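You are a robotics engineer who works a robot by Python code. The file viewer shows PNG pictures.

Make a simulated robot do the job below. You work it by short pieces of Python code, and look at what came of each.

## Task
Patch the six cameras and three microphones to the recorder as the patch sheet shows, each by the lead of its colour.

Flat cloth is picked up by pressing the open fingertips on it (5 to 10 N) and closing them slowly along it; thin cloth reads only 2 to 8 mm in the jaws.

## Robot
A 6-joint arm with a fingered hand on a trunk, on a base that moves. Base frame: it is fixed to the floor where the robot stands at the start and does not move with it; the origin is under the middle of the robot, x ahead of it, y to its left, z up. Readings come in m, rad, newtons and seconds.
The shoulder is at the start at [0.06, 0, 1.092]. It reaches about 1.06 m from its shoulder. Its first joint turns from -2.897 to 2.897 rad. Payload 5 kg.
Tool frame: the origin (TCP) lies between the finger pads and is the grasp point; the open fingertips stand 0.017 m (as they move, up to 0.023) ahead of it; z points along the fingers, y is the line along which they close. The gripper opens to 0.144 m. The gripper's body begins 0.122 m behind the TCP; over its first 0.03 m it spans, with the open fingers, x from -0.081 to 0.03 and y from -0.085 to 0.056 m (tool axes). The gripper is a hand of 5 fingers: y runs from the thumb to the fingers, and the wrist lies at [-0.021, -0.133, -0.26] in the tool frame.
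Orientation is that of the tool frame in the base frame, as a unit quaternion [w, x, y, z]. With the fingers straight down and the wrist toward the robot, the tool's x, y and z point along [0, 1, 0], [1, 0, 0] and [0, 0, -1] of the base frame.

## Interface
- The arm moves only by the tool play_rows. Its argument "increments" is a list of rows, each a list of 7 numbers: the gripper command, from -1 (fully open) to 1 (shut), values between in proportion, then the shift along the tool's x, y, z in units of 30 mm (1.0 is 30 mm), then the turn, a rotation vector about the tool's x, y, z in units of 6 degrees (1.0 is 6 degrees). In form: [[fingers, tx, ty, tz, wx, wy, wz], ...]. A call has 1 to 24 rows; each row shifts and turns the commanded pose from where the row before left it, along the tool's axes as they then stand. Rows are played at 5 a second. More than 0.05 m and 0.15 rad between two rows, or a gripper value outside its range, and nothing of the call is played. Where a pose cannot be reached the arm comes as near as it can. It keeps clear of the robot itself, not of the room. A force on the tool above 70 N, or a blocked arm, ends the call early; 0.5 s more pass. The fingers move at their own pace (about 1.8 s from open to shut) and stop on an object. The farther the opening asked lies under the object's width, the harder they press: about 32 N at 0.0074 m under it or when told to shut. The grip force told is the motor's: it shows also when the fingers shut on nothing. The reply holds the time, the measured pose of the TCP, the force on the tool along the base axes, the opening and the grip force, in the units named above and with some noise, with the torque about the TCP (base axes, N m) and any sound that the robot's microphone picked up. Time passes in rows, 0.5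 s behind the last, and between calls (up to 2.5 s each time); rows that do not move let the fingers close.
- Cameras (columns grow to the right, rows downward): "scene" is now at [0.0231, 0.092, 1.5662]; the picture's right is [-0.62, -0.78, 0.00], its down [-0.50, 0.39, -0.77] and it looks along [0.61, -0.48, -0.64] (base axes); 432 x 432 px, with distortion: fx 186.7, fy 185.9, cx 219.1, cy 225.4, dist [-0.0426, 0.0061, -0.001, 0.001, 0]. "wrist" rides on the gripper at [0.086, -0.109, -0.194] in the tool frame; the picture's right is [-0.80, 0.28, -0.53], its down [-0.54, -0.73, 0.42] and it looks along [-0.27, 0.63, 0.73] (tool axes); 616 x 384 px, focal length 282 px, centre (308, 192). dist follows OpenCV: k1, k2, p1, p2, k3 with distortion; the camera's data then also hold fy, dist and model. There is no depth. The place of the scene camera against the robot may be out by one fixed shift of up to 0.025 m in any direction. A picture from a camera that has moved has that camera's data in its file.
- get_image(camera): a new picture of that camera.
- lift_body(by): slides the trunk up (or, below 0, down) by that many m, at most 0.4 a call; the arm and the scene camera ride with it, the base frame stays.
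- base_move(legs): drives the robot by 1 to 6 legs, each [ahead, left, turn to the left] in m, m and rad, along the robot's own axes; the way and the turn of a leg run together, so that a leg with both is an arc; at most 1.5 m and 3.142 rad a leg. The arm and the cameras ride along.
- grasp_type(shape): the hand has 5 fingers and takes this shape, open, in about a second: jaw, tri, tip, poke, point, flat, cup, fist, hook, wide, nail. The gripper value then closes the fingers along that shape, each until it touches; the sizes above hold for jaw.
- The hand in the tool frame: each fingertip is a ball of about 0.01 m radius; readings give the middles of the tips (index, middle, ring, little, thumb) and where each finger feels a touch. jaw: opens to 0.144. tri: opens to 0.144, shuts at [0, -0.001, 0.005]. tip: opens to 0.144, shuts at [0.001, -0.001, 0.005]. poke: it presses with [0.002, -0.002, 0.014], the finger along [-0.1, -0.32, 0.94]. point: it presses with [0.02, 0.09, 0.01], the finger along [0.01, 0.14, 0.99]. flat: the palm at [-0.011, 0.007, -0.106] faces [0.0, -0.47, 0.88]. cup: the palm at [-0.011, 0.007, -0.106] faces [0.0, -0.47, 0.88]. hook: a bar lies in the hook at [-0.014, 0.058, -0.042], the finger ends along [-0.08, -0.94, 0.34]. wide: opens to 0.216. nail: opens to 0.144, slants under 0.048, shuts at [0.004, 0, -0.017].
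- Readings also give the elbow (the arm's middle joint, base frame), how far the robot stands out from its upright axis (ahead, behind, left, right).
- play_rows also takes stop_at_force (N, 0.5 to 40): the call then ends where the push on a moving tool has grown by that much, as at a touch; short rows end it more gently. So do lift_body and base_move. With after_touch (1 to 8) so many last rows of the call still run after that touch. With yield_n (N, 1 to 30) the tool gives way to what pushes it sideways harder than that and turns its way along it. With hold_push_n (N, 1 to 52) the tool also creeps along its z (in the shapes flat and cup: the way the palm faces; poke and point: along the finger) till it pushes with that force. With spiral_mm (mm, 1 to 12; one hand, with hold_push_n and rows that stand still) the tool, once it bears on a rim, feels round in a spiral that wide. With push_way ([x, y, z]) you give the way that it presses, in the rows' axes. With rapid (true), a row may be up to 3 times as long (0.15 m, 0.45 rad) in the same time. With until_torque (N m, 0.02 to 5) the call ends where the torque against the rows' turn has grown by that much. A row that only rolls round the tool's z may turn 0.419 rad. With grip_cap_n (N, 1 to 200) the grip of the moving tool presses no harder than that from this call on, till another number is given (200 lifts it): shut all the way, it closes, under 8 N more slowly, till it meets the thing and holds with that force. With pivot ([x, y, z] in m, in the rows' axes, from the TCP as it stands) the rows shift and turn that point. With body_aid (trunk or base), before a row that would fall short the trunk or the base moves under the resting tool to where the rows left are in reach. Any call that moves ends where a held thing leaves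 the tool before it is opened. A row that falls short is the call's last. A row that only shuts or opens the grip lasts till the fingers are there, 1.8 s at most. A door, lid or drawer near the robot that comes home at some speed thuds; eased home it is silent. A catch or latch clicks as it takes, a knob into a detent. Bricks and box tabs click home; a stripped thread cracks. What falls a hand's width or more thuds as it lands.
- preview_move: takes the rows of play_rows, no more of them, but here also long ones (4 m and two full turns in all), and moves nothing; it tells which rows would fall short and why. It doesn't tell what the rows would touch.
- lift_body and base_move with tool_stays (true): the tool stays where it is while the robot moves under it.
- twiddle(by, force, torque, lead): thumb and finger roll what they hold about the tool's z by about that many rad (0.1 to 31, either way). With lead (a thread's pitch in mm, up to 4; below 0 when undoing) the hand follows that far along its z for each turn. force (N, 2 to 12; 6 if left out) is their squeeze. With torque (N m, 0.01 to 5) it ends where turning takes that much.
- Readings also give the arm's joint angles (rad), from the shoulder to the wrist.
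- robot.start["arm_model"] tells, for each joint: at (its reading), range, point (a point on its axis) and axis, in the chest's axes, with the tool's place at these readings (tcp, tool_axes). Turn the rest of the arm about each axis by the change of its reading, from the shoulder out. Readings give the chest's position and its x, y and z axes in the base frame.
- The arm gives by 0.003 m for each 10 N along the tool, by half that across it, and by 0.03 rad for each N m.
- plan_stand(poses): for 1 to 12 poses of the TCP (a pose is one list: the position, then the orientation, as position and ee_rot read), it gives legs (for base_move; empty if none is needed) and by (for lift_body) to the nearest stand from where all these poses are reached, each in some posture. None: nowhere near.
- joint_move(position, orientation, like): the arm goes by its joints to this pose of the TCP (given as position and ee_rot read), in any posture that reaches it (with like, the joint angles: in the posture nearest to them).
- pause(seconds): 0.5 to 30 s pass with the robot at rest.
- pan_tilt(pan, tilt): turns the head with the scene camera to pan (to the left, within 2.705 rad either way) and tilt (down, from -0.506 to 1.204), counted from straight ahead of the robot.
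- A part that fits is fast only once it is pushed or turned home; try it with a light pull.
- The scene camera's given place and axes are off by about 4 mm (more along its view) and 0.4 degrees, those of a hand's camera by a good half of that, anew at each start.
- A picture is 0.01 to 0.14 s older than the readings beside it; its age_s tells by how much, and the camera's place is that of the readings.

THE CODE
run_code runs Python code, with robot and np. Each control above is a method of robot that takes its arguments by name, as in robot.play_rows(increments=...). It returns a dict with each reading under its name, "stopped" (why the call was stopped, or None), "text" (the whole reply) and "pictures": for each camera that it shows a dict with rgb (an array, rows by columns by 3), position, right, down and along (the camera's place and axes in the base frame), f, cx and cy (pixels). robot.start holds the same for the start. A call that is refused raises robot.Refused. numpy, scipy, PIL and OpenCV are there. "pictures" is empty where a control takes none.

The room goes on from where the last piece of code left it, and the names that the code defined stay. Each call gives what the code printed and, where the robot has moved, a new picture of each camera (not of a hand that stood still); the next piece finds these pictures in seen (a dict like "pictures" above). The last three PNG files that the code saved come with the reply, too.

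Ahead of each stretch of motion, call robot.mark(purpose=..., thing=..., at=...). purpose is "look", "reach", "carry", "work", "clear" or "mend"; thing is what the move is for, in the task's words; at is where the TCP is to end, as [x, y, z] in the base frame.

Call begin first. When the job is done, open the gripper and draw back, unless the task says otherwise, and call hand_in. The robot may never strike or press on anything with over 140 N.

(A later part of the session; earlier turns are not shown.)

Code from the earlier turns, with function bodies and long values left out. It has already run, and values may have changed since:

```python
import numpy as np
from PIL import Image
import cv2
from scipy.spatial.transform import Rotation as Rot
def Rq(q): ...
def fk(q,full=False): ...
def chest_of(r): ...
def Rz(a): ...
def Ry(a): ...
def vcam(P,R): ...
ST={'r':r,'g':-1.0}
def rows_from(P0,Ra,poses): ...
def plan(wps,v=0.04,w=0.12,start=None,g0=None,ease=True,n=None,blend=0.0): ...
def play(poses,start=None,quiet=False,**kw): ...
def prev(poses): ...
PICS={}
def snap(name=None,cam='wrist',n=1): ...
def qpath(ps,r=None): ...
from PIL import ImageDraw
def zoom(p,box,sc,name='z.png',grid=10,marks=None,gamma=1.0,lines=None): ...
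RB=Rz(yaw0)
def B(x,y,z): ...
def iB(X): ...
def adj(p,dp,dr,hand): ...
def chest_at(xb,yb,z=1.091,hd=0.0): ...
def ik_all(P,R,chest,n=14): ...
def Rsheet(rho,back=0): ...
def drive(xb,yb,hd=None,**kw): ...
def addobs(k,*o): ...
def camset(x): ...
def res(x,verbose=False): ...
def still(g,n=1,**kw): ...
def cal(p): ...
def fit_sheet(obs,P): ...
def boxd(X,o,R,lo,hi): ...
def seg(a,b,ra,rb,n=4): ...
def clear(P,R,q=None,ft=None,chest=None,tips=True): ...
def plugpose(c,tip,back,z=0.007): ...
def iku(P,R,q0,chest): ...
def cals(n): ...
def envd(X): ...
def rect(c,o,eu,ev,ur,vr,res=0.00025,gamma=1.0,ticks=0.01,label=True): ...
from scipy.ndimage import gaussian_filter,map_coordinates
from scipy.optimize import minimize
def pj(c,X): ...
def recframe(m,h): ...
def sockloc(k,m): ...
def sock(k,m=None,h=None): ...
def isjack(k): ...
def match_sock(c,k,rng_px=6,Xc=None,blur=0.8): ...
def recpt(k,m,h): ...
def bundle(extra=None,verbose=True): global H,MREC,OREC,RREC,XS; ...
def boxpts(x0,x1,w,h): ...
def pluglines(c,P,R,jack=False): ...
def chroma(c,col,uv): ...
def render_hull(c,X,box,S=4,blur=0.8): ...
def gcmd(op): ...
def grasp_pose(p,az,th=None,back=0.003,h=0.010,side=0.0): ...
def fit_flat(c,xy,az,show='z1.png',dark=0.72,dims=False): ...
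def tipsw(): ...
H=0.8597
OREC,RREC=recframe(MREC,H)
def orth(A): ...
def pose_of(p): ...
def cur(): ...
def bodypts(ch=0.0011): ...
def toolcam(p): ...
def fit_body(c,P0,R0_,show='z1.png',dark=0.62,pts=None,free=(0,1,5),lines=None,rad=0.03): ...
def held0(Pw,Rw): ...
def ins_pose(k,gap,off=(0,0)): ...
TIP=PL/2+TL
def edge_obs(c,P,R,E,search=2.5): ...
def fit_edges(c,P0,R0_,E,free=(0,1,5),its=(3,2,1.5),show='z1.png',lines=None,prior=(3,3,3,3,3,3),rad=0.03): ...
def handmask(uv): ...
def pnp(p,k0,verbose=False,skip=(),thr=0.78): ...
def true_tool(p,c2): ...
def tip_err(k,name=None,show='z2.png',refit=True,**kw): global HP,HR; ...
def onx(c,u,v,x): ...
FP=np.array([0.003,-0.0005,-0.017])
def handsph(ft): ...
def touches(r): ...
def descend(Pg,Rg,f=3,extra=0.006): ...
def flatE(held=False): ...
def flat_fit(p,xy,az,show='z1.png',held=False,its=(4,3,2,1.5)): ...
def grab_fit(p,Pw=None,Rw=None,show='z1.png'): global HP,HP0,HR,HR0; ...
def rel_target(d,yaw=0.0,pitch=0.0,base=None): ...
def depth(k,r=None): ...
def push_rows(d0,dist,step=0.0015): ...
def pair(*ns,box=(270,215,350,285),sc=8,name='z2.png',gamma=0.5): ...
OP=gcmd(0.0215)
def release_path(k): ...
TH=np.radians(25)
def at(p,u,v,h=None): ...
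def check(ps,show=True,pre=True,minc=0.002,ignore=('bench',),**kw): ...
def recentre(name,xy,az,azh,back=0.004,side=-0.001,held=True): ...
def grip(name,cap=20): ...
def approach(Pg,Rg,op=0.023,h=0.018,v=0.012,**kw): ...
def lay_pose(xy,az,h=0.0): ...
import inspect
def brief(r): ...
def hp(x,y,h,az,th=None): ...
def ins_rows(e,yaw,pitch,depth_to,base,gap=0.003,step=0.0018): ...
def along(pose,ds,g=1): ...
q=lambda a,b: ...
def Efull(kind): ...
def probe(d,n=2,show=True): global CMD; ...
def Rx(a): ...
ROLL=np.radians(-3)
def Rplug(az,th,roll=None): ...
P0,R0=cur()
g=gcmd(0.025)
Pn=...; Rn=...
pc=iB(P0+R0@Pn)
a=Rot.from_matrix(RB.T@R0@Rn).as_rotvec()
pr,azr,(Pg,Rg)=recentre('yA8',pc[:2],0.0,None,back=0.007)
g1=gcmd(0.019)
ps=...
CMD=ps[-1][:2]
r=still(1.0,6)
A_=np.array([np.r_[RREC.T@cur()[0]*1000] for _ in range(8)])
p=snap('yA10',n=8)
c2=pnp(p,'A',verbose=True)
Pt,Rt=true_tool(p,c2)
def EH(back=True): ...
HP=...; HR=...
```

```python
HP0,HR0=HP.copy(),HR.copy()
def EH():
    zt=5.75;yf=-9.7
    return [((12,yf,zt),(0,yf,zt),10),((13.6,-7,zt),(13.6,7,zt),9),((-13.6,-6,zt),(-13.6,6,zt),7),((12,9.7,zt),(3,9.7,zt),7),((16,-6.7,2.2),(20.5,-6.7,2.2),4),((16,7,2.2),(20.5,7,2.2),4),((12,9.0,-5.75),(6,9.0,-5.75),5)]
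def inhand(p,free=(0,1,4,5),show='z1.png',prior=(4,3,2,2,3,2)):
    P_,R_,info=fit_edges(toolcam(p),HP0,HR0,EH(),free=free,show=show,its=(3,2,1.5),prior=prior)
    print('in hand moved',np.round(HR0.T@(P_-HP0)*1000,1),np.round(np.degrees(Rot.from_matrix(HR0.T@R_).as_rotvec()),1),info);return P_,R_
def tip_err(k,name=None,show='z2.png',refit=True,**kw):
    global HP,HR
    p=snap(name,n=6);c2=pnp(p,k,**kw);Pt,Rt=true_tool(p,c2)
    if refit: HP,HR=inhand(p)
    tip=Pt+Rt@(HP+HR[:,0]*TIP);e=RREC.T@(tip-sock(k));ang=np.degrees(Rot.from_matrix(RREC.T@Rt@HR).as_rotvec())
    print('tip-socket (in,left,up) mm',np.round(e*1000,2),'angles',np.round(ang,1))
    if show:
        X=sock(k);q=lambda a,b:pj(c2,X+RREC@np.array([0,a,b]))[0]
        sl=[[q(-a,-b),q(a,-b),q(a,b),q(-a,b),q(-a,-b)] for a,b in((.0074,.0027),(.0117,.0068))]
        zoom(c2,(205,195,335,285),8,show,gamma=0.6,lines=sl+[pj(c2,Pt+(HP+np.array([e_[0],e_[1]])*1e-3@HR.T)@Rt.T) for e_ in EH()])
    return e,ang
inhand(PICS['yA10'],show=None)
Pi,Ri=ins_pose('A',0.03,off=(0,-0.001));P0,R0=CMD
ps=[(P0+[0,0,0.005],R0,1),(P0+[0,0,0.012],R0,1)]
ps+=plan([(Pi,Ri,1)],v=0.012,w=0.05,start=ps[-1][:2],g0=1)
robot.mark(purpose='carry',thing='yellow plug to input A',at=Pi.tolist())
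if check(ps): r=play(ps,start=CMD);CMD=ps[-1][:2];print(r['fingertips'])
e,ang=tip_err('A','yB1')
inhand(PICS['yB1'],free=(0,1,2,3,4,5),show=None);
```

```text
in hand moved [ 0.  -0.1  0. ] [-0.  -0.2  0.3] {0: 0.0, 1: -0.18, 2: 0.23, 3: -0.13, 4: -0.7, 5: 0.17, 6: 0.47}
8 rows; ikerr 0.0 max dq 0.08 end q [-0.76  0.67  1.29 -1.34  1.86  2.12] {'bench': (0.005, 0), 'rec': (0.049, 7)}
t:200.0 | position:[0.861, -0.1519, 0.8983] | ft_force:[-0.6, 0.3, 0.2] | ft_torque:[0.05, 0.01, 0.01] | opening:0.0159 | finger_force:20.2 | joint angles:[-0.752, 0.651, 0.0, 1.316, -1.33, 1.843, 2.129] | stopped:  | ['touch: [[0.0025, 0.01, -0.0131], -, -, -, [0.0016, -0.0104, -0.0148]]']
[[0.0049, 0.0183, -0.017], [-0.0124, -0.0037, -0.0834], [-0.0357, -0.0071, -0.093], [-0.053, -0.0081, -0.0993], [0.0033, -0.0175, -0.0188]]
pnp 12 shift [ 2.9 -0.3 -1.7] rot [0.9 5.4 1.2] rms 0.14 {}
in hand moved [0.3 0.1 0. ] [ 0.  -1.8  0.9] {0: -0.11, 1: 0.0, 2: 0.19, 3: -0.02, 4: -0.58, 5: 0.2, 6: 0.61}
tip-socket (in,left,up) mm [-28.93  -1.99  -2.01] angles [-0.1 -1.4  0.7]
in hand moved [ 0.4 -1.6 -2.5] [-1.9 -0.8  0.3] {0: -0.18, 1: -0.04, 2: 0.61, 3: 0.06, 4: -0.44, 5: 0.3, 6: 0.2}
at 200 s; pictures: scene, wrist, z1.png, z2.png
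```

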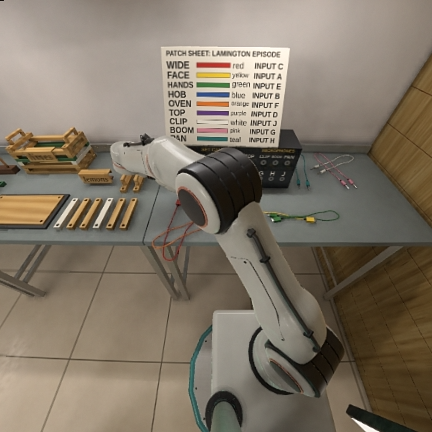

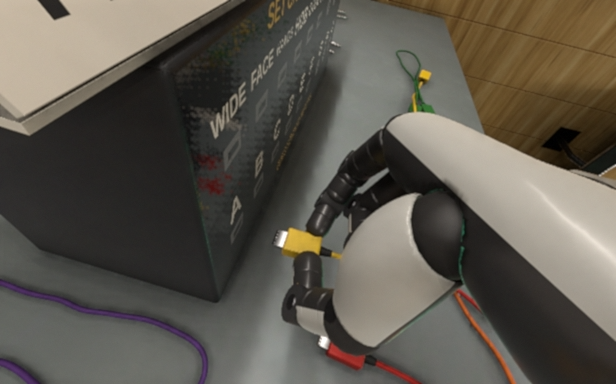

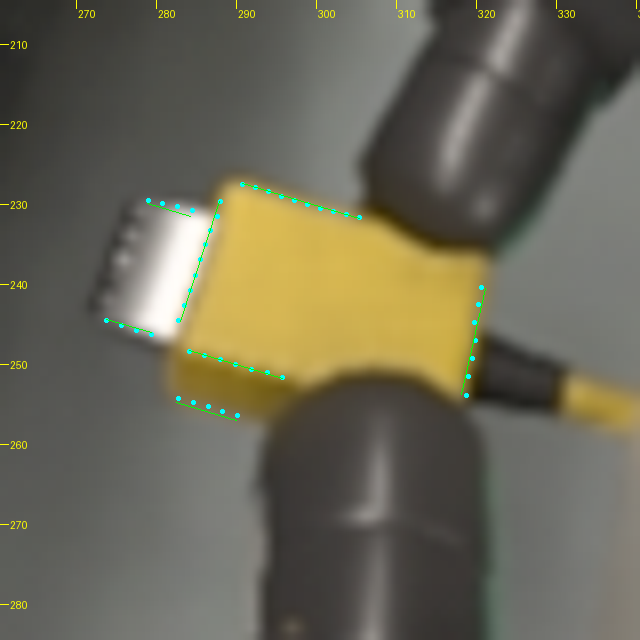

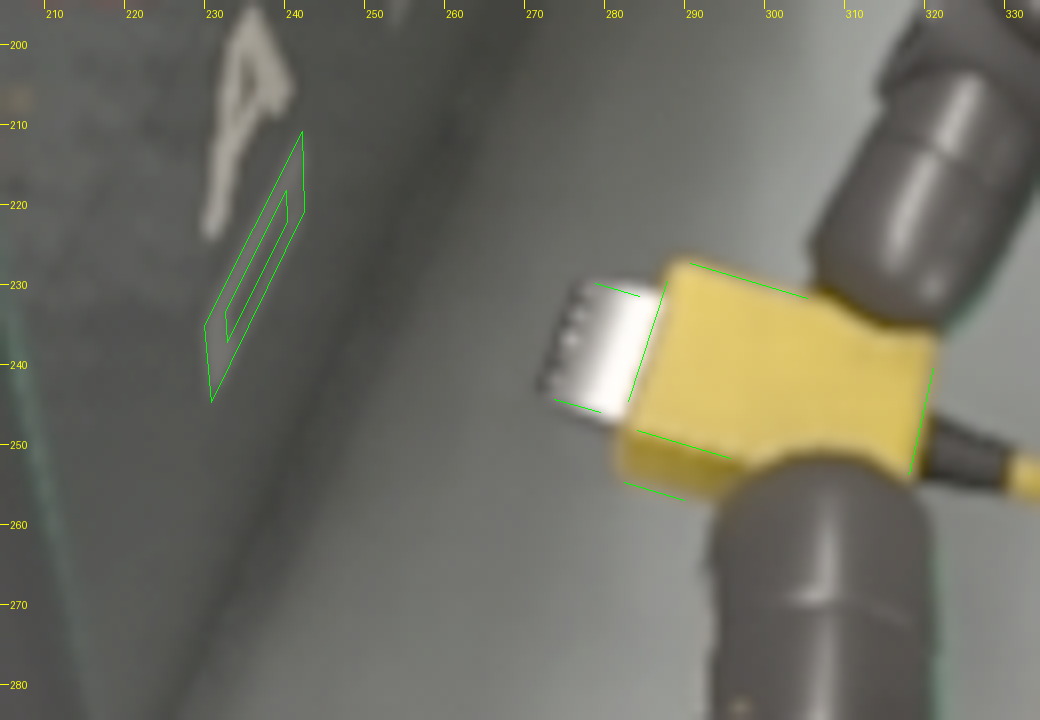

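```python
HP,HR=inhand(PICS['yB1'],free=(0,1,5),show=None)
base=cur();et=np.array([e[0],-0.00215,-0.0024])
ps=ins_rows(et,np.radians(-0.2),np.radians(0.5),0.005,base,step=0.002)
robot.mark(purpose='work',thing='yellow plug into input A',at=ps[-1][0].tolist())
r=play(ps+[ps[-1]]*2,start=base);depth('A');CMD=ps[-1][:2]
p=snap('yB2',n=6);inhand(p,free=(0,1,5),show=None)
zoom(p,(245,200,345,285),11,'z1.png',gamma=0.42)
```

```text
in hand moved [0.1 0.  0. ] [0.  0.  0.2] {0: -0.13, 1: -0.02, 2: 0.16, 3: -0.04, 4: -0.68, 5: 0.15, 6: 0.6}
t:202.3 | position:[0.8915, -0.1574, 0.9021] | ft_force:[-10.8, 3.3, 0.2] | mean force:[-11.3, 3.41, 1.2] | ft_torque:[-0.04, -0.16, -0.07] | opening:0.0165 | finger_force:19.9 | joint angles:[-0.721, 0.726, 0.0, 1.185, -1.353, 1.871, 2.061] | stopped:  | ['touch: [[0.0026, 0.011, -0.0136], -, -, -, [0.0009, -0.0088, -0.0151]]']
tip by reading (in,left,up) [0.5 1.5 1.1] force [-11.8  -0.4   1.2]
in hand moved [-1.5 -0.1  0. ] [-0.  -0.  -1.9] {0: -0.21, 1: 0.0, 2: 0.19, 3: -0.47, 4: -0.35, 5: -0.05, 6: 0.44}
at 202 s; pictures: scene, wrist, z1.png
```

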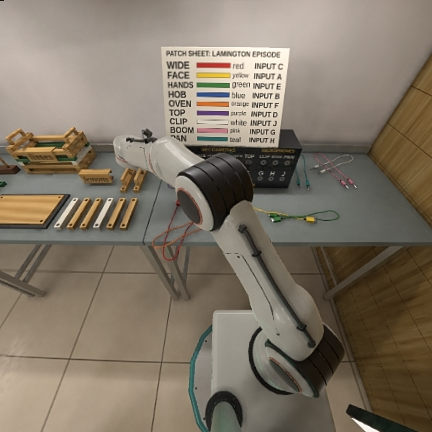

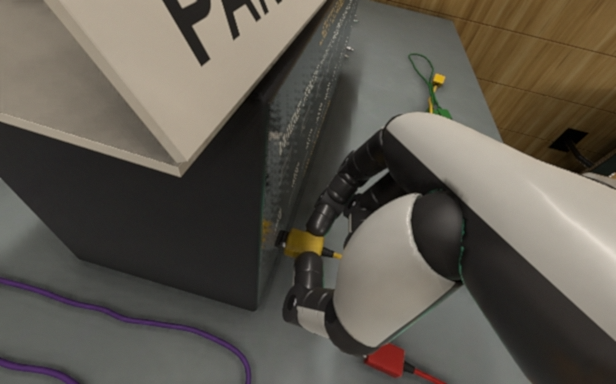

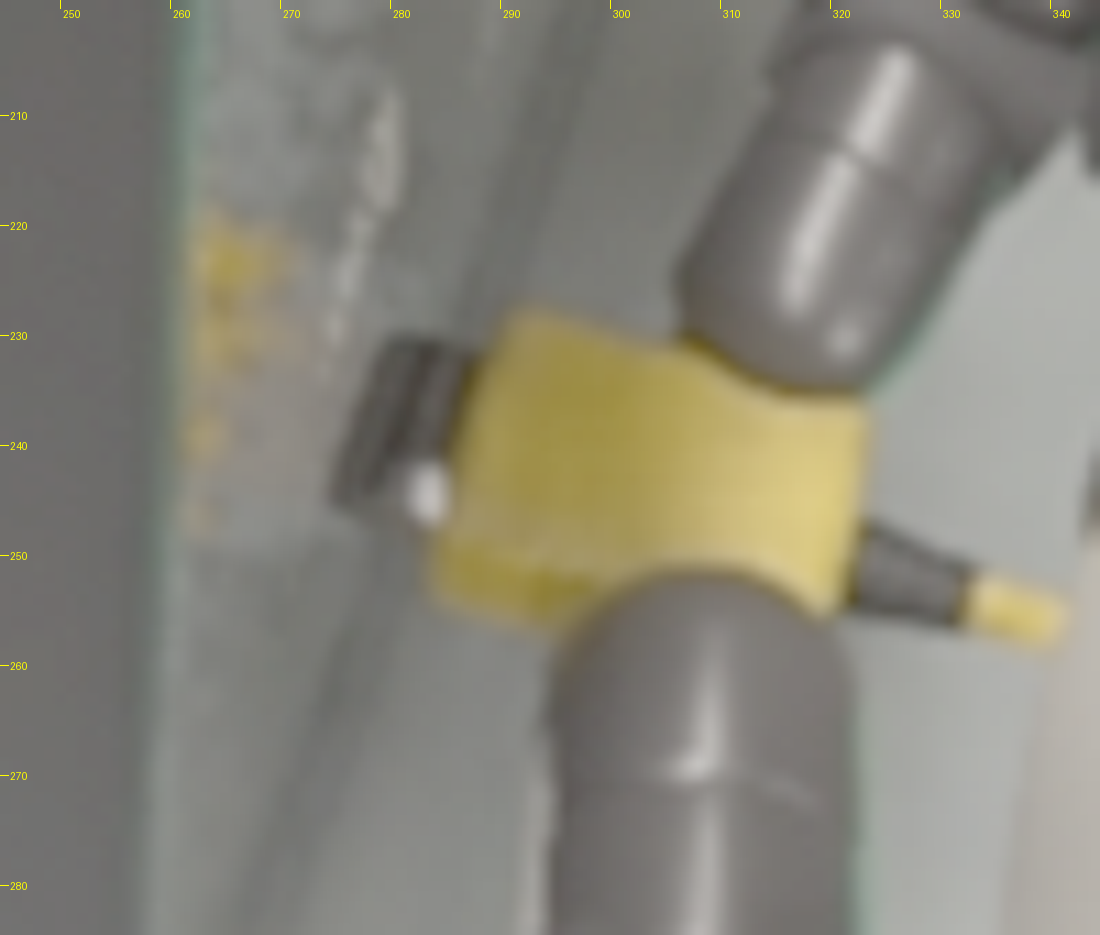

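```python
W=Image.new('RGB',(4*440,2*440));d=ImageDraw.Draw(W)
for i,n in enumerate(['w27','w28','w29','w30','w31','w32','yB1','yB2']):
    W.paste(zoom(PICS[n],(262,215,306,259),10,None,gamma=0.42),((i%4)*440,(i//4)*440));d.text(((i%4)*440+200,(i//4)*440+420),n,fill=(0,255,255))
W.save('z1.png')
zoom(PICS['yA10'],(150,55,230,235),7,'z2.png',gamma=0.5)
```

```text
at 202 s; pictures: z1.png, z2.png
```

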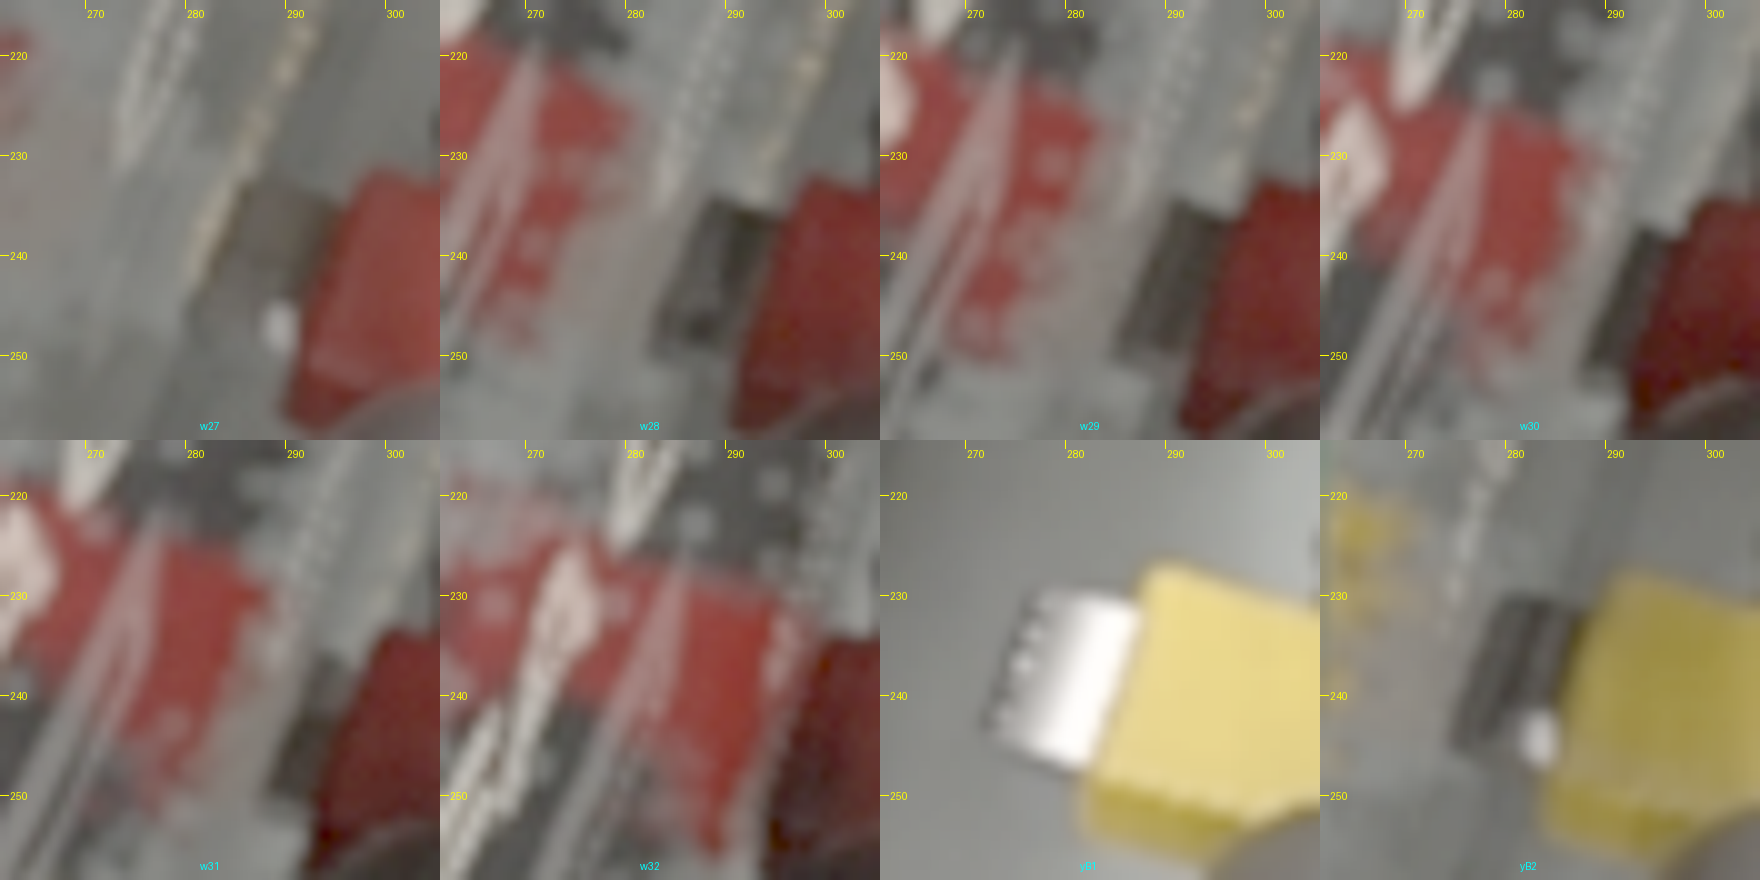

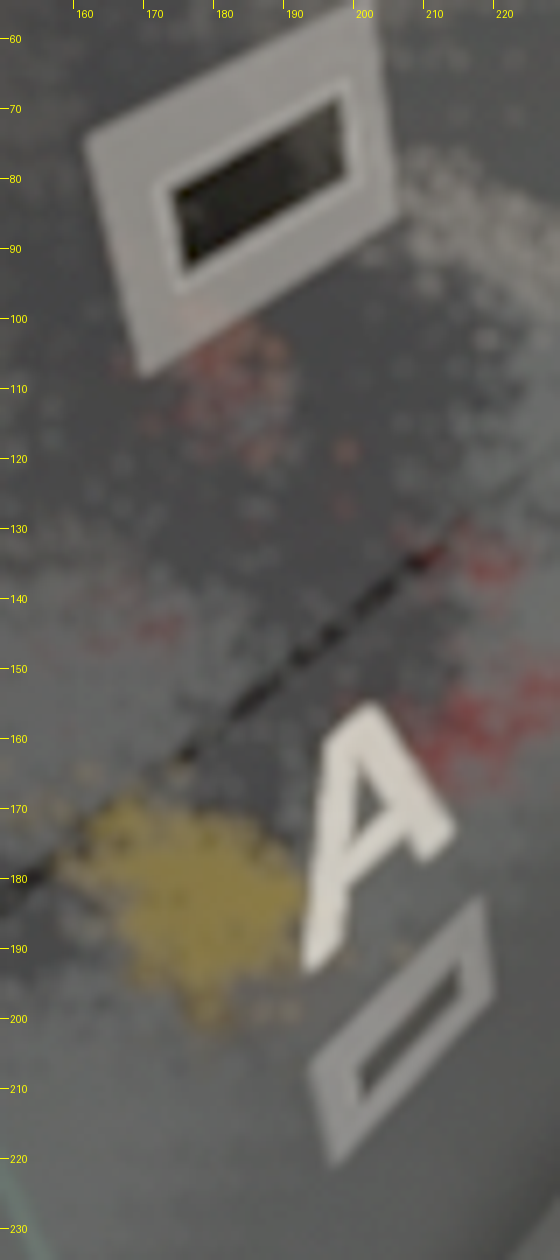

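```python
C0=CMD
def go(ds,**kw):
    global CMD
    ps=[(C0[0]+RREC@np.array(d[:3])*1e-3,C0[1],1) if len(d)==3 else (*rel_target(np.array(d[:3])*1e-3,np.radians(d[3]),np.radians(d[4]),C0),1) for d in ds]
    r=play(ps,start=CMD,quiet=True,**kw);CMD=ps[-1][:2]
    F=RREC.T@np.array(r.get('mean force',r['ft_force']));T=RREC.T@np.array(r['ft_torque']);P,R=np.array(r['position']),Rq(r['ee_rot']);rt=RREC.T@(R@(HP+HR[:,0]*TIP))
    print(ds[-1],'F',np.round(F,1),'T at tip',np.round(T-np.cross(rt,F),3),'tip',np.round(RREC.T@(P-sock(KK))*1000+rt*1000,1),[l for l in r['text'].split('\n') if 'heard' in l],r['stopped'],r['finger_force'])
    return F
KK='A'
go([[-3.5,0,0],[-6,0.5,0.5],[-6,1,1],[-4,1,1],[-2,1,1],[0,1,1],[0,1,1],[0,1,1]])
p=snap('yB3',n=6);inhand(p,free=(0,1,5),show=None);pair('yB2','yB3',box=(265,215,335,265),sc=10,gamma=0.42)
```

```text
[0, 1, 1] F [-9.9 -0.6  1.2] T at tip [ 0.011  0.053 -0.092] tip [0.3 1.2 3.4] [] None 19.8
in hand moved [-1.3 -0.1  0. ] [-0.  -0.  -2.1] {0: -0.26, 1: 0.08, 2: -0.03, 3: -0.46, 4: -0.48, 5: 0.71, 6: 0.47}
at 204 s; pictures: scene, wrist, z2.png
```

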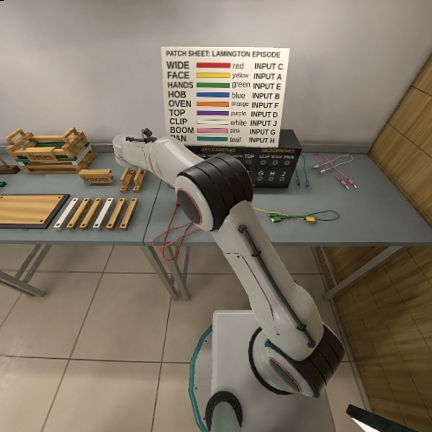

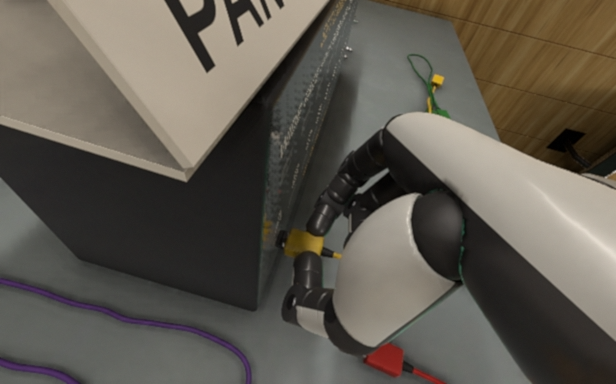

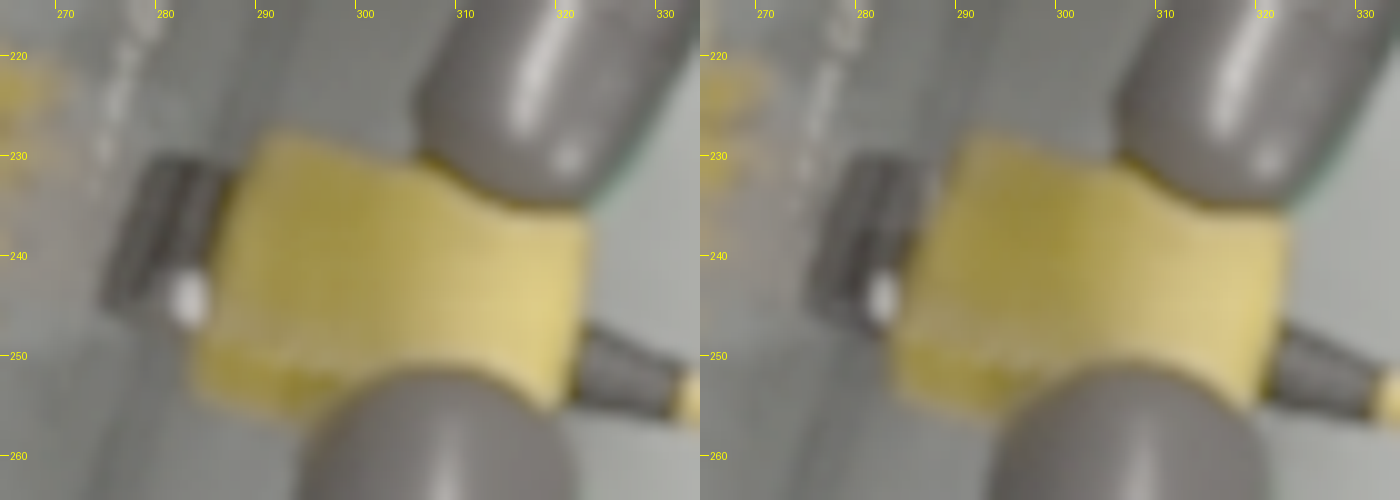

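```python
import io,contextlib
def quiet(f,*a,**k):
    with contextlib.redirect_stdout(io.StringIO()): return f(*a,**k)
tipT=HP0+HR0[:,0]*TIP
for n in ['w23','w24','w25','w26','w35','w36','w37','yA','yA6','yA7','yA8','yA9','yA10','yB1']:
    p=PICS[n]
    try:
        c2=pnp(p,'A');Pt,Rt=true_tool(p,c2);Pw,Rw=pose_of(p)
        print('   ',n,'tip pnp-reading',np.round(RREC.T@(Pt+Rt@tipT-Pw-Rw@tipT)*1000,2),'rot',np.round(RREC.T@Rot.from_matrix(Rt@Rw.T).as_rotvec()*1000,1))
    except Exception as ex: print(n,'fail')
r=ST['r'];Pw,Rw=cur();print(np.round((Pw-np.array(r['position']))*1000,2),np.round(Rot.from_matrix(Rw@Rq(r['ee_rot']).T).as_rotvec()*1000,1))
for n in('yB1','yB2','yB3'):
    Pw,Rw=pose_of(PICS[n]);print(n,np.round(RREC.T@(Pw+Rw@tipT-sock('A'))*1000,2))
c,A=chest_of(r);p_,R_=fk(np.array(r['joint angles']));print('fk',np.round(RREC.T@(c+A@(p_+R_@tipT)-sock('A'))*1000,2))
```

```text
pnp 9 shift [ 1.7 -2.  -1.3] rot [1.4 1.5 0.3] rms 0.16 {}
    w23 tip pnp-reading [ 1.36 -2.28 -1.13] rot [-1.4  1.1 -0.9]
pnp 7 shift [ 0.6 -1.  -1.2] rot [0.7 1.4 1. ] rms 0.37 {'FACE': [-0.0, 0.9], 'C': [-0.1, 0.9]}
    w24 tip pnp-reading [ 0.31 -1.19 -1.07] rot [-0.9  0.6 -1.5]
pnp 8 shift [ 1.2 -0.7 -1.7] rot [1. 2. 1.] rms 0.32 {'FACE': [0.0, 0.7], 'C': [-0.1, 1.1]}
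    w25 tip pnp-reading [ 0.78 -0.97 -1.54] rot [-1.2  1.  -1.9]
pnp 13 shift [ 2.6 -0.3 -0.1] rot [-1.3  1.3  0.5] rms 0.29 {'CLIP': [0.3, -1.0]}
    w26 tip pnp-reading [ 2.25 -0.22 -0.19] rot [ 0.8  1.  -1.4]
w35 fail
w36 fail
w37 fail
pnp 8 shift [ 2.   0.9 -1. ] rot [1.5 1.3 0. ] rms 0.36 {'OVEN': [-0.0, 1.1], 'A': [0.1, -0.8]}
    yA tip pnp-reading [ 1.82  0.53 -0.85] rot [-1.7  0.7 -0.6]
pnp 11 shift [ 2.  -0.8 -1.7] rot [-1.   2.7  0.1] rms 0.13 {}
    yA6 tip pnp-reading [ 1.42 -0.8  -1.81] rot [ 0.1  2.2 -1.9]
pnp 9 shift [ 3.5 -2.1 -2.5] rot [-0.6  5.2  0.1] rms 0.24 {'H': [-0.2, 0.9]}
    yA7 tip pnp-reading [ 2.43 -2.46 -2.5 ] rot [-1.1  3.9 -3.3]
pnp 10 shift [ 3.  -0.7 -1.1] rot [-0.8  1.8  0.3] rms 0.1 {}
    yA8 tip pnp-reading [ 2.56 -0.69 -1.15] rot [ 0.2  1.3 -1.5]
pnp 9 shift [ 1.4  0.2 -1.4] rot [-1.4  1.4  1.1] rms 0.16 {}
    yA9 tip pnp-reading [ 1.06  0.25 -1.5 ] rot [ 0.8  0.8 -2. ]
pnp 9 shift [ 1.9 -0.3  0.1] rot [-0.2  3.8  1.7] rms 0.12 {}
    yA10 tip pnp-reading [ 1.17 -0.69  0.2 ] rot [-1.1  1.4 -3.8]
pnp 12 shift [ 2.9 -0.3 -1.7] rot [0.9 5.4 1.2] rms 0.14 {}
    yB1 tip pnp-reading [ 1.89 -0.89 -1.53] rot [-2.3  2.8 -4.2]
[-0.37  0.83 -0.46] [-1.3  3.3 -0.8]
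yB1 [-31.08  -1.55  -1.19]
yB2 [0.11 1.12 2.58]
yB3 [-0.39  1.74  2.88]
fk [-0.15 -0.02  2.61]
at 204 s; pictures: none, as the robot has not moved
```

```python
def plane_warp(src,dst,box,o,n,S=1):
    """picture of camera src as camera dst would see it, for the plane through o with normal n"""
    U,V=np.meshgrid(np.arange(box[0],box[2],1/S),np.arange(box[1],box[3],1/S))
    D=((U-dst['cx'])/dst['f'])[...,None]*dst['right']+((V-dst['cy'])/dst['f'])[...,None]*dst['down']+dst['along']
    t=((o-dst['position'])@n)/(D@n);X=dst['position']+D*t[...,None]
    uv=pj(src,X.reshape(-1,3)).reshape(*U.shape,2).astype(np.float32)
    return cv2.remap(src['rgb'],uv[...,0],uv[...,1],cv2.INTER_LINEAR),X,t
cref=quiet(pnp,PICS['yA10'],'A')
OFF=np.array([0.0017,-0.0008,-0.0012])
def letter_shift(p,k,cref,rngpx=4):
    c=dict(cal(p));c['position']=c['position']+RREC@OFF
    ctr=sock(k)+RREC@np.array([0,0,0.022]);u0=pj(c,ctr)[0];box=(int(u0[0])-12,int(u0[1])-22,int(u0[0])+12,int(u0[1])+22);S=4
    w,X,t=plane_warp(cref,c,box,sock(k),RREC[:,0],S);Y=(X-sock(k))@RREC
    T=((w[...,2]>110)&(w[...,1]>110)&(abs(Y[...,1])<0.013)&(Y[...,2]>0.009)&(Y[...,2]<0.036)).astype(float)
    Tb=gaussian_filter(T,0.8*S);Tb=Tb-gaussian_filter(Tb,2.5*S)
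    g=p['rgb'][...,1].astype(float);g=g-gaussian_filter(g,2.5)
    U,V=np.meshgrid(np.arange(box[0],box[2],1/S),np.arange(box[1],box[3],1/S));M=gaussian_filter(T,2*S)>0.02
    def sc(d):
        s_=map_coordinates(g,[V[M]+d[1],U[M]+d[0]],order=1);return -np.corrcoef(s_,Tb[M])[0,1]
    best=min((sc((a,b)),a,b) for a in np.arange(-rngpx,rngpx+.1,0.5) for b in np.arange(-rngpx,rngpx+.1,0.5))
    o_=minimize(sc,best[1:],method='Nelder-Mead',options=dict(xatol=0.02,initial_simplex=np.array([best[1:],np.add(best[1:],[.4,0]),np.add(best[1:],[0,.4])])))
    return c,o_.x,-o_.fun,T
ims=[]
for n in('yB1','yB2','yB3'):
    p=PICS[n];c,d,q_,T=letter_shift(p,'A',cref);print(n,np.round(d,2),round(q_,2),T.sum())
    X=sock('A');q=lambda a,b:pj(c,X+RREC@np.array([0,a,b]))[0]+d
    sl=[[q(-a,-b),q(a,-b),q(a,b),q(-a,b),q(-a,-b)] for a,b in((.0072,.0026),(.0117,.0068))]
    u0=q(0,0).round().astype(int)
    ims.append(zoom(p,(u0[0]-14,u0[1]-34,u0[0]+18,u0[1]+20),16,None,gamma=0.42,lines=sl))
W=Image.new('RGB',(512*3,864));[W.paste(im,(512*i,0)) for i,im in enumerate(ims)];W.save('z1.png')
```

```text
yB1 [ 0.18 -0.1 ] 0.93 1309.0
yB2 [ 0.07 -1.86] 0.89 522.0
yB3 [0.39 0.12] 0.88 496.0
at 204 s; pictures: z1.png
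```

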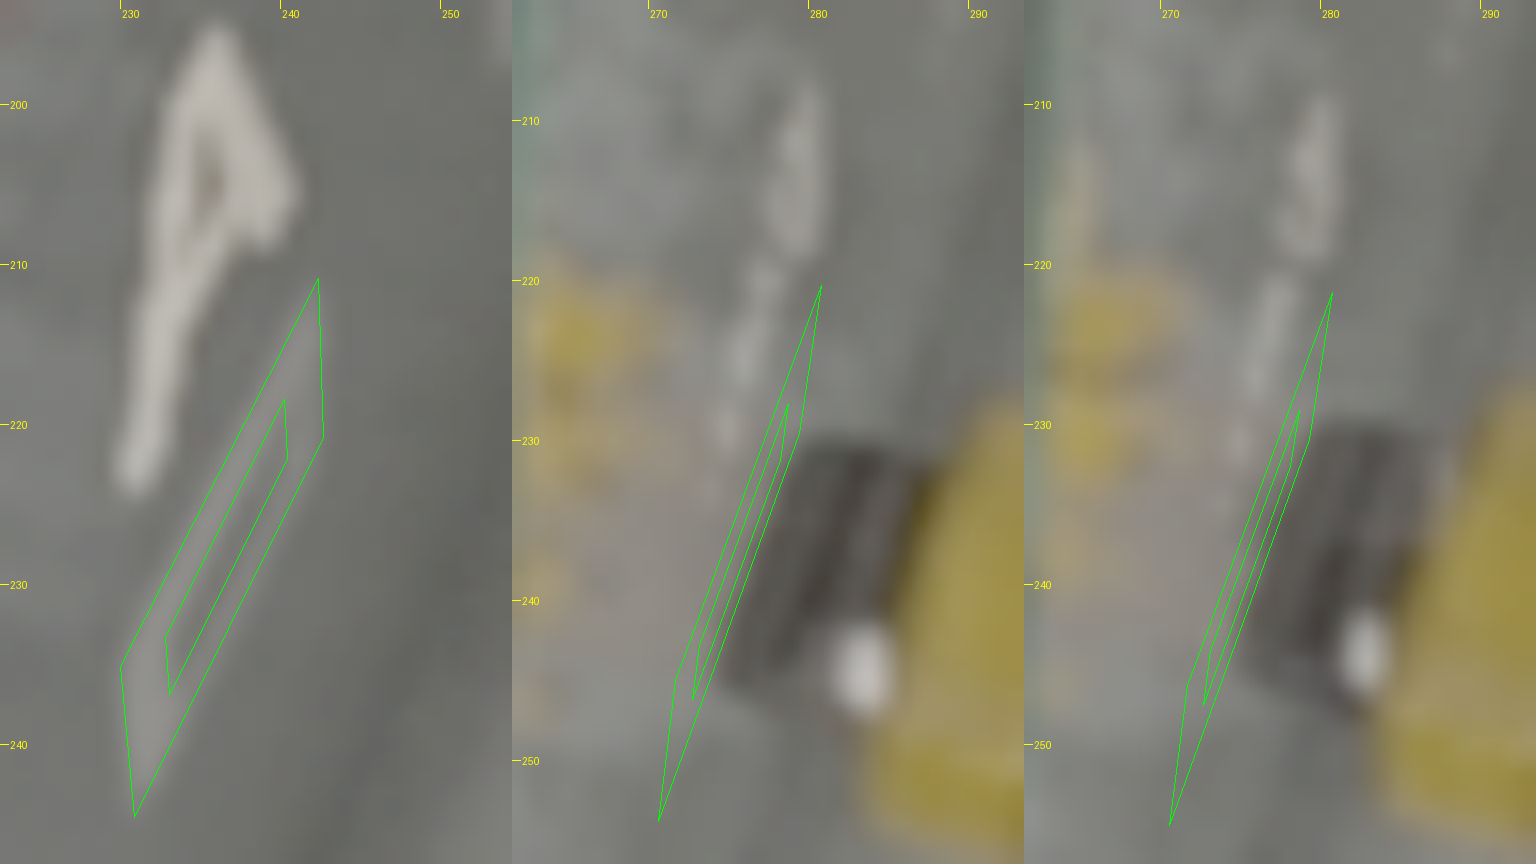

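```python
def where(name=None):
    p=snap(name,n=5);c,d,q_,T=letter_shift(p,KK,cref);r=ST['r']
    tipT=HP0+HR0[:,0]*TIP;Pw,Rw=pose_of(p);P2,R2=np.array(r['position']),Rq(r['ee_rot'])
    e=RREC.T@((Pw+Rw@tipT+P2+R2@tipT)/2-sock(KK))+OFF
    slot=pj(c,sock(KK))[0]+d;tp=pj(toolcam(p),tipT)[0]
    print('tip est',np.round(e*1000,1),'image: tip-slot px',np.round(tp-slot,2),'match',round(q_,2));return p
go([[-3.5,1,1],[-6,1.3,1.6],[-6,1.6,2.15],[-4,1.6,2.15],[-2.2,1.6,2.15],[-2.2,1.6,2.15],[-2.2,1.6,2.15]])
p=where('yB4');pair('yB3','yB4',box=(265,215,335,265),sc=10,gamma=0.42)
```

```text
[-2.2, 1.6, 2.15] F [-2.5  0.   0.3] T at tip [ 0.002 -0.003  0.052] tip [-0.3  2.4  2.7] [] None 20.0
tip est [1.8 2.4 2.1] image: tip-slot px [-2.9   0.49] match 0.88
at 206 s; pictures: scene, wrist, z2.png
```

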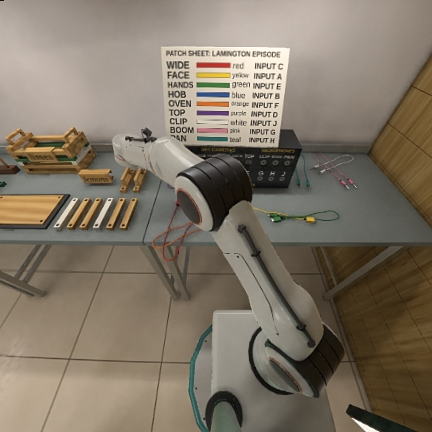

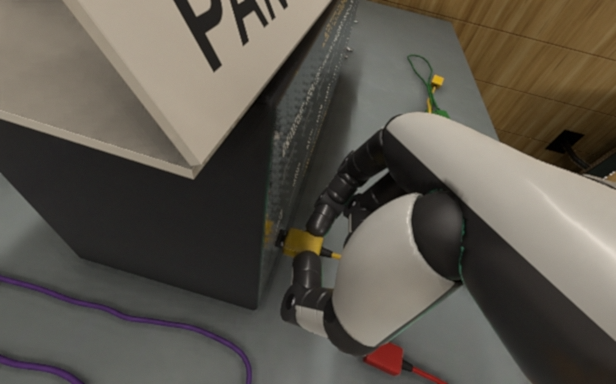

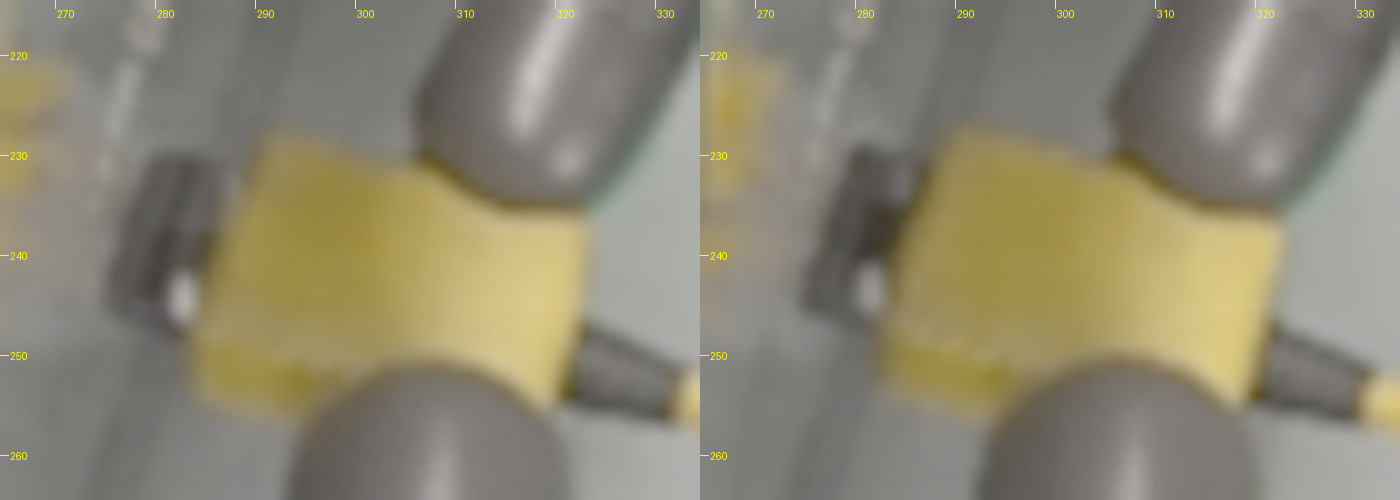

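```python
go([[x,1.6,2.15] for x in (0,2,4,6,7.5,9,10.5,10.5,10.5)],stop_at_force=20)
p=snap('yB5',n=5);pair('yB4','yB5',box=(265,215,345,265),sc=10,gamma=0.42)
```

```text
[10.5, 1.6, 2.15] F [-13.1  -0.6   1.8] T at tip [ 0.007 -0.01  -0.062] tip [10.9  2.5  4. ] [] None 19.9
at 208 s; pictures: scene, wrist, z2.png
```

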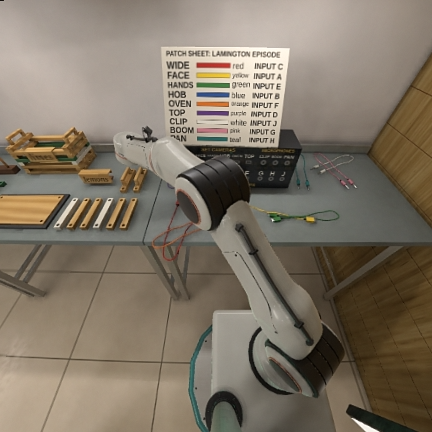

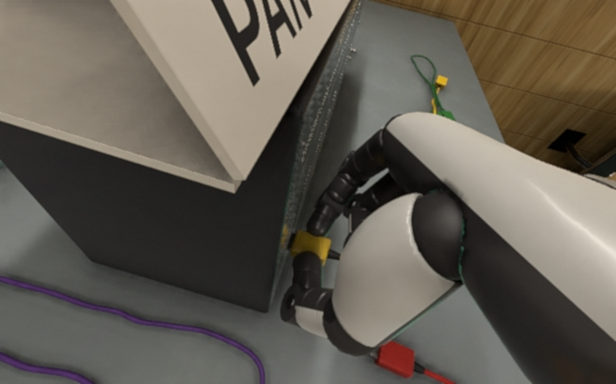

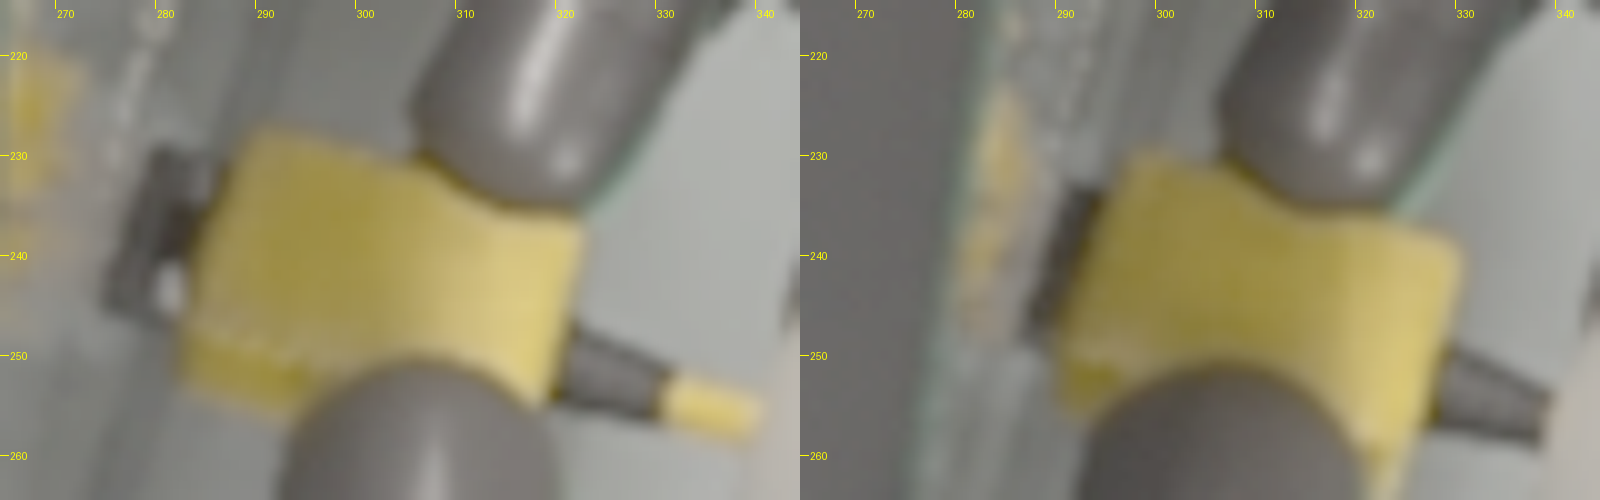

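```python
go([[x,1.6,2.0] for x in (10.5,10.5,10.5,12,13.5,15,15,15)],grip_cap_n=200)
p=snap('yB6',n=5);pair('yB5','yB6',box=(265,215,345,265),sc=10,gamma=0.42);print(ST['r']['text'][-300:])
```

```text
[15, 1.6, 2.0] F [-7.8 -1.4  2.4] T at tip [-0.033  0.121 -0.044] tip [16.   2.9  4. ] [] None 32.3
el left (down, up): [-0.394, 0.196]
robot x, y, heading: [0.1591, -0.2313, -0.303]
stands out: [0.714, 0.319, 0.503, 0.319]
chest position: [0.1605, -0.2329, 0.9846]
chest axes: [[0.9555, -0.295, -0.0006], [0.295, 0.9555, -0.0014], [0.001, 0.0012, 1.0]]
head pan, tilt: [0.002, 0.901]
stops so far: 1
at 210 s; pictures: scene, wrist, z2.png
```

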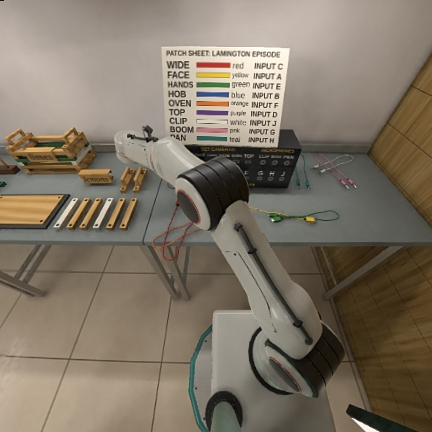

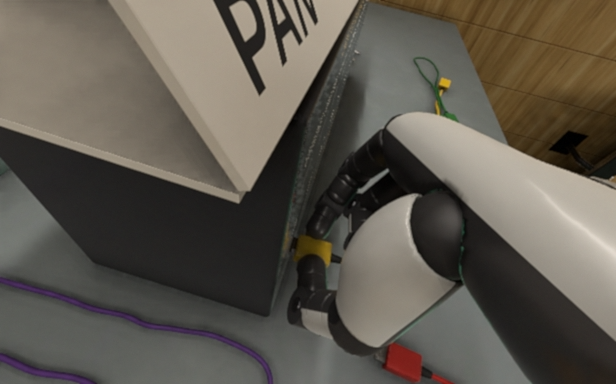

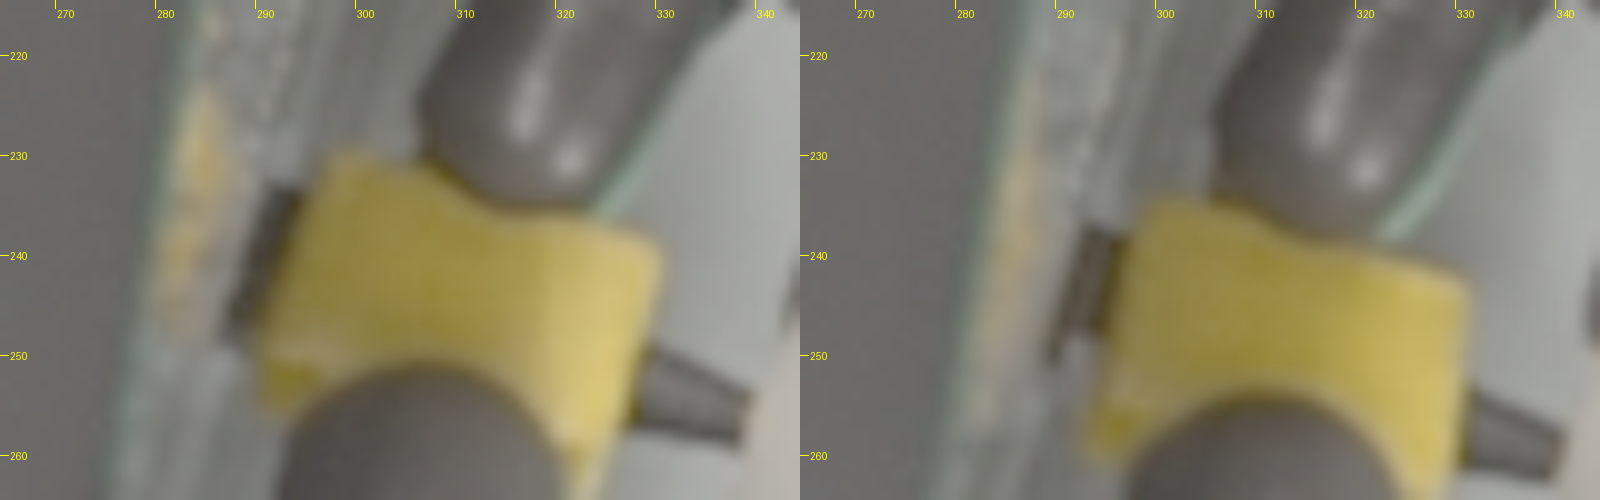

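```python
def fp_pose(k,d,R):
    """pose with the point between the fingertips at d (in,left,up; mm) from socket k"""
    return sock(k)+RREC@(np.array(d)*1e-3-OFF)-R@FP,R
def fp_now(k):
    r=ST['r'];Pw,Rw=cur();P2,R2=np.array(r['position']),Rq(r['ee_rot'])
    return (RREC.T@((Pw+Rw@FP+P2+R2@FP)/2-sock(k))+OFF)*1000
print(np.round(fp_now('A'),1),np.round((RREC.T@(CMD[0]+CMD[1]@FP-sock('A'))+OFF)*1000,1))
R0=CMD[1];a=RREC[:,0];g2=gcmd(0.007)
Pb,_=fp_pose('A',[-44,0,3],R0)
ps=[(CMD[0]-a*0.0035,R0,1),(CMD[0]-a*0.004,R0,OP),(CMD[0]-a*0.004,R0,OP)]
ps+=[(ps[-1][0]*(1-f)+Pb*f+[0,0,0.003*np.sin(np.pi*f)*0.5],R0,OP) for f in (0.2,0.55,0.85,1)]
robot.mark(purpose='work',thing='push yellow plug home in input A',at=Pb.tolist())
r=play(ps,start=CMD,grip_cap_n=8);CMD=ps[-1][:2];print(np.round(fp_now('A'),1))
p=snap('yB7',n=5);zoom(p,(235,200,345,285),10,'z1.png',gamma=0.5)
```

```text
[-12.5   0.3   7.8] [-11.6   0.    7. ]
t:212.4 | position:[0.8802, -0.1522, 0.9008] | ft_force:[0.3, -0.5, -0.7] | ft_torque:[0.02, -0.01, 0.01] | opening:0.0218 | finger_force:0.1 | joint angles:[-0.735, 0.705, 0.0, 1.22, -1.344, 1.874, 2.073] | stopped:  | []
[-41.2   0.8   2.9]
at 212 s; pictures: scene, wrist, z1.png
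```

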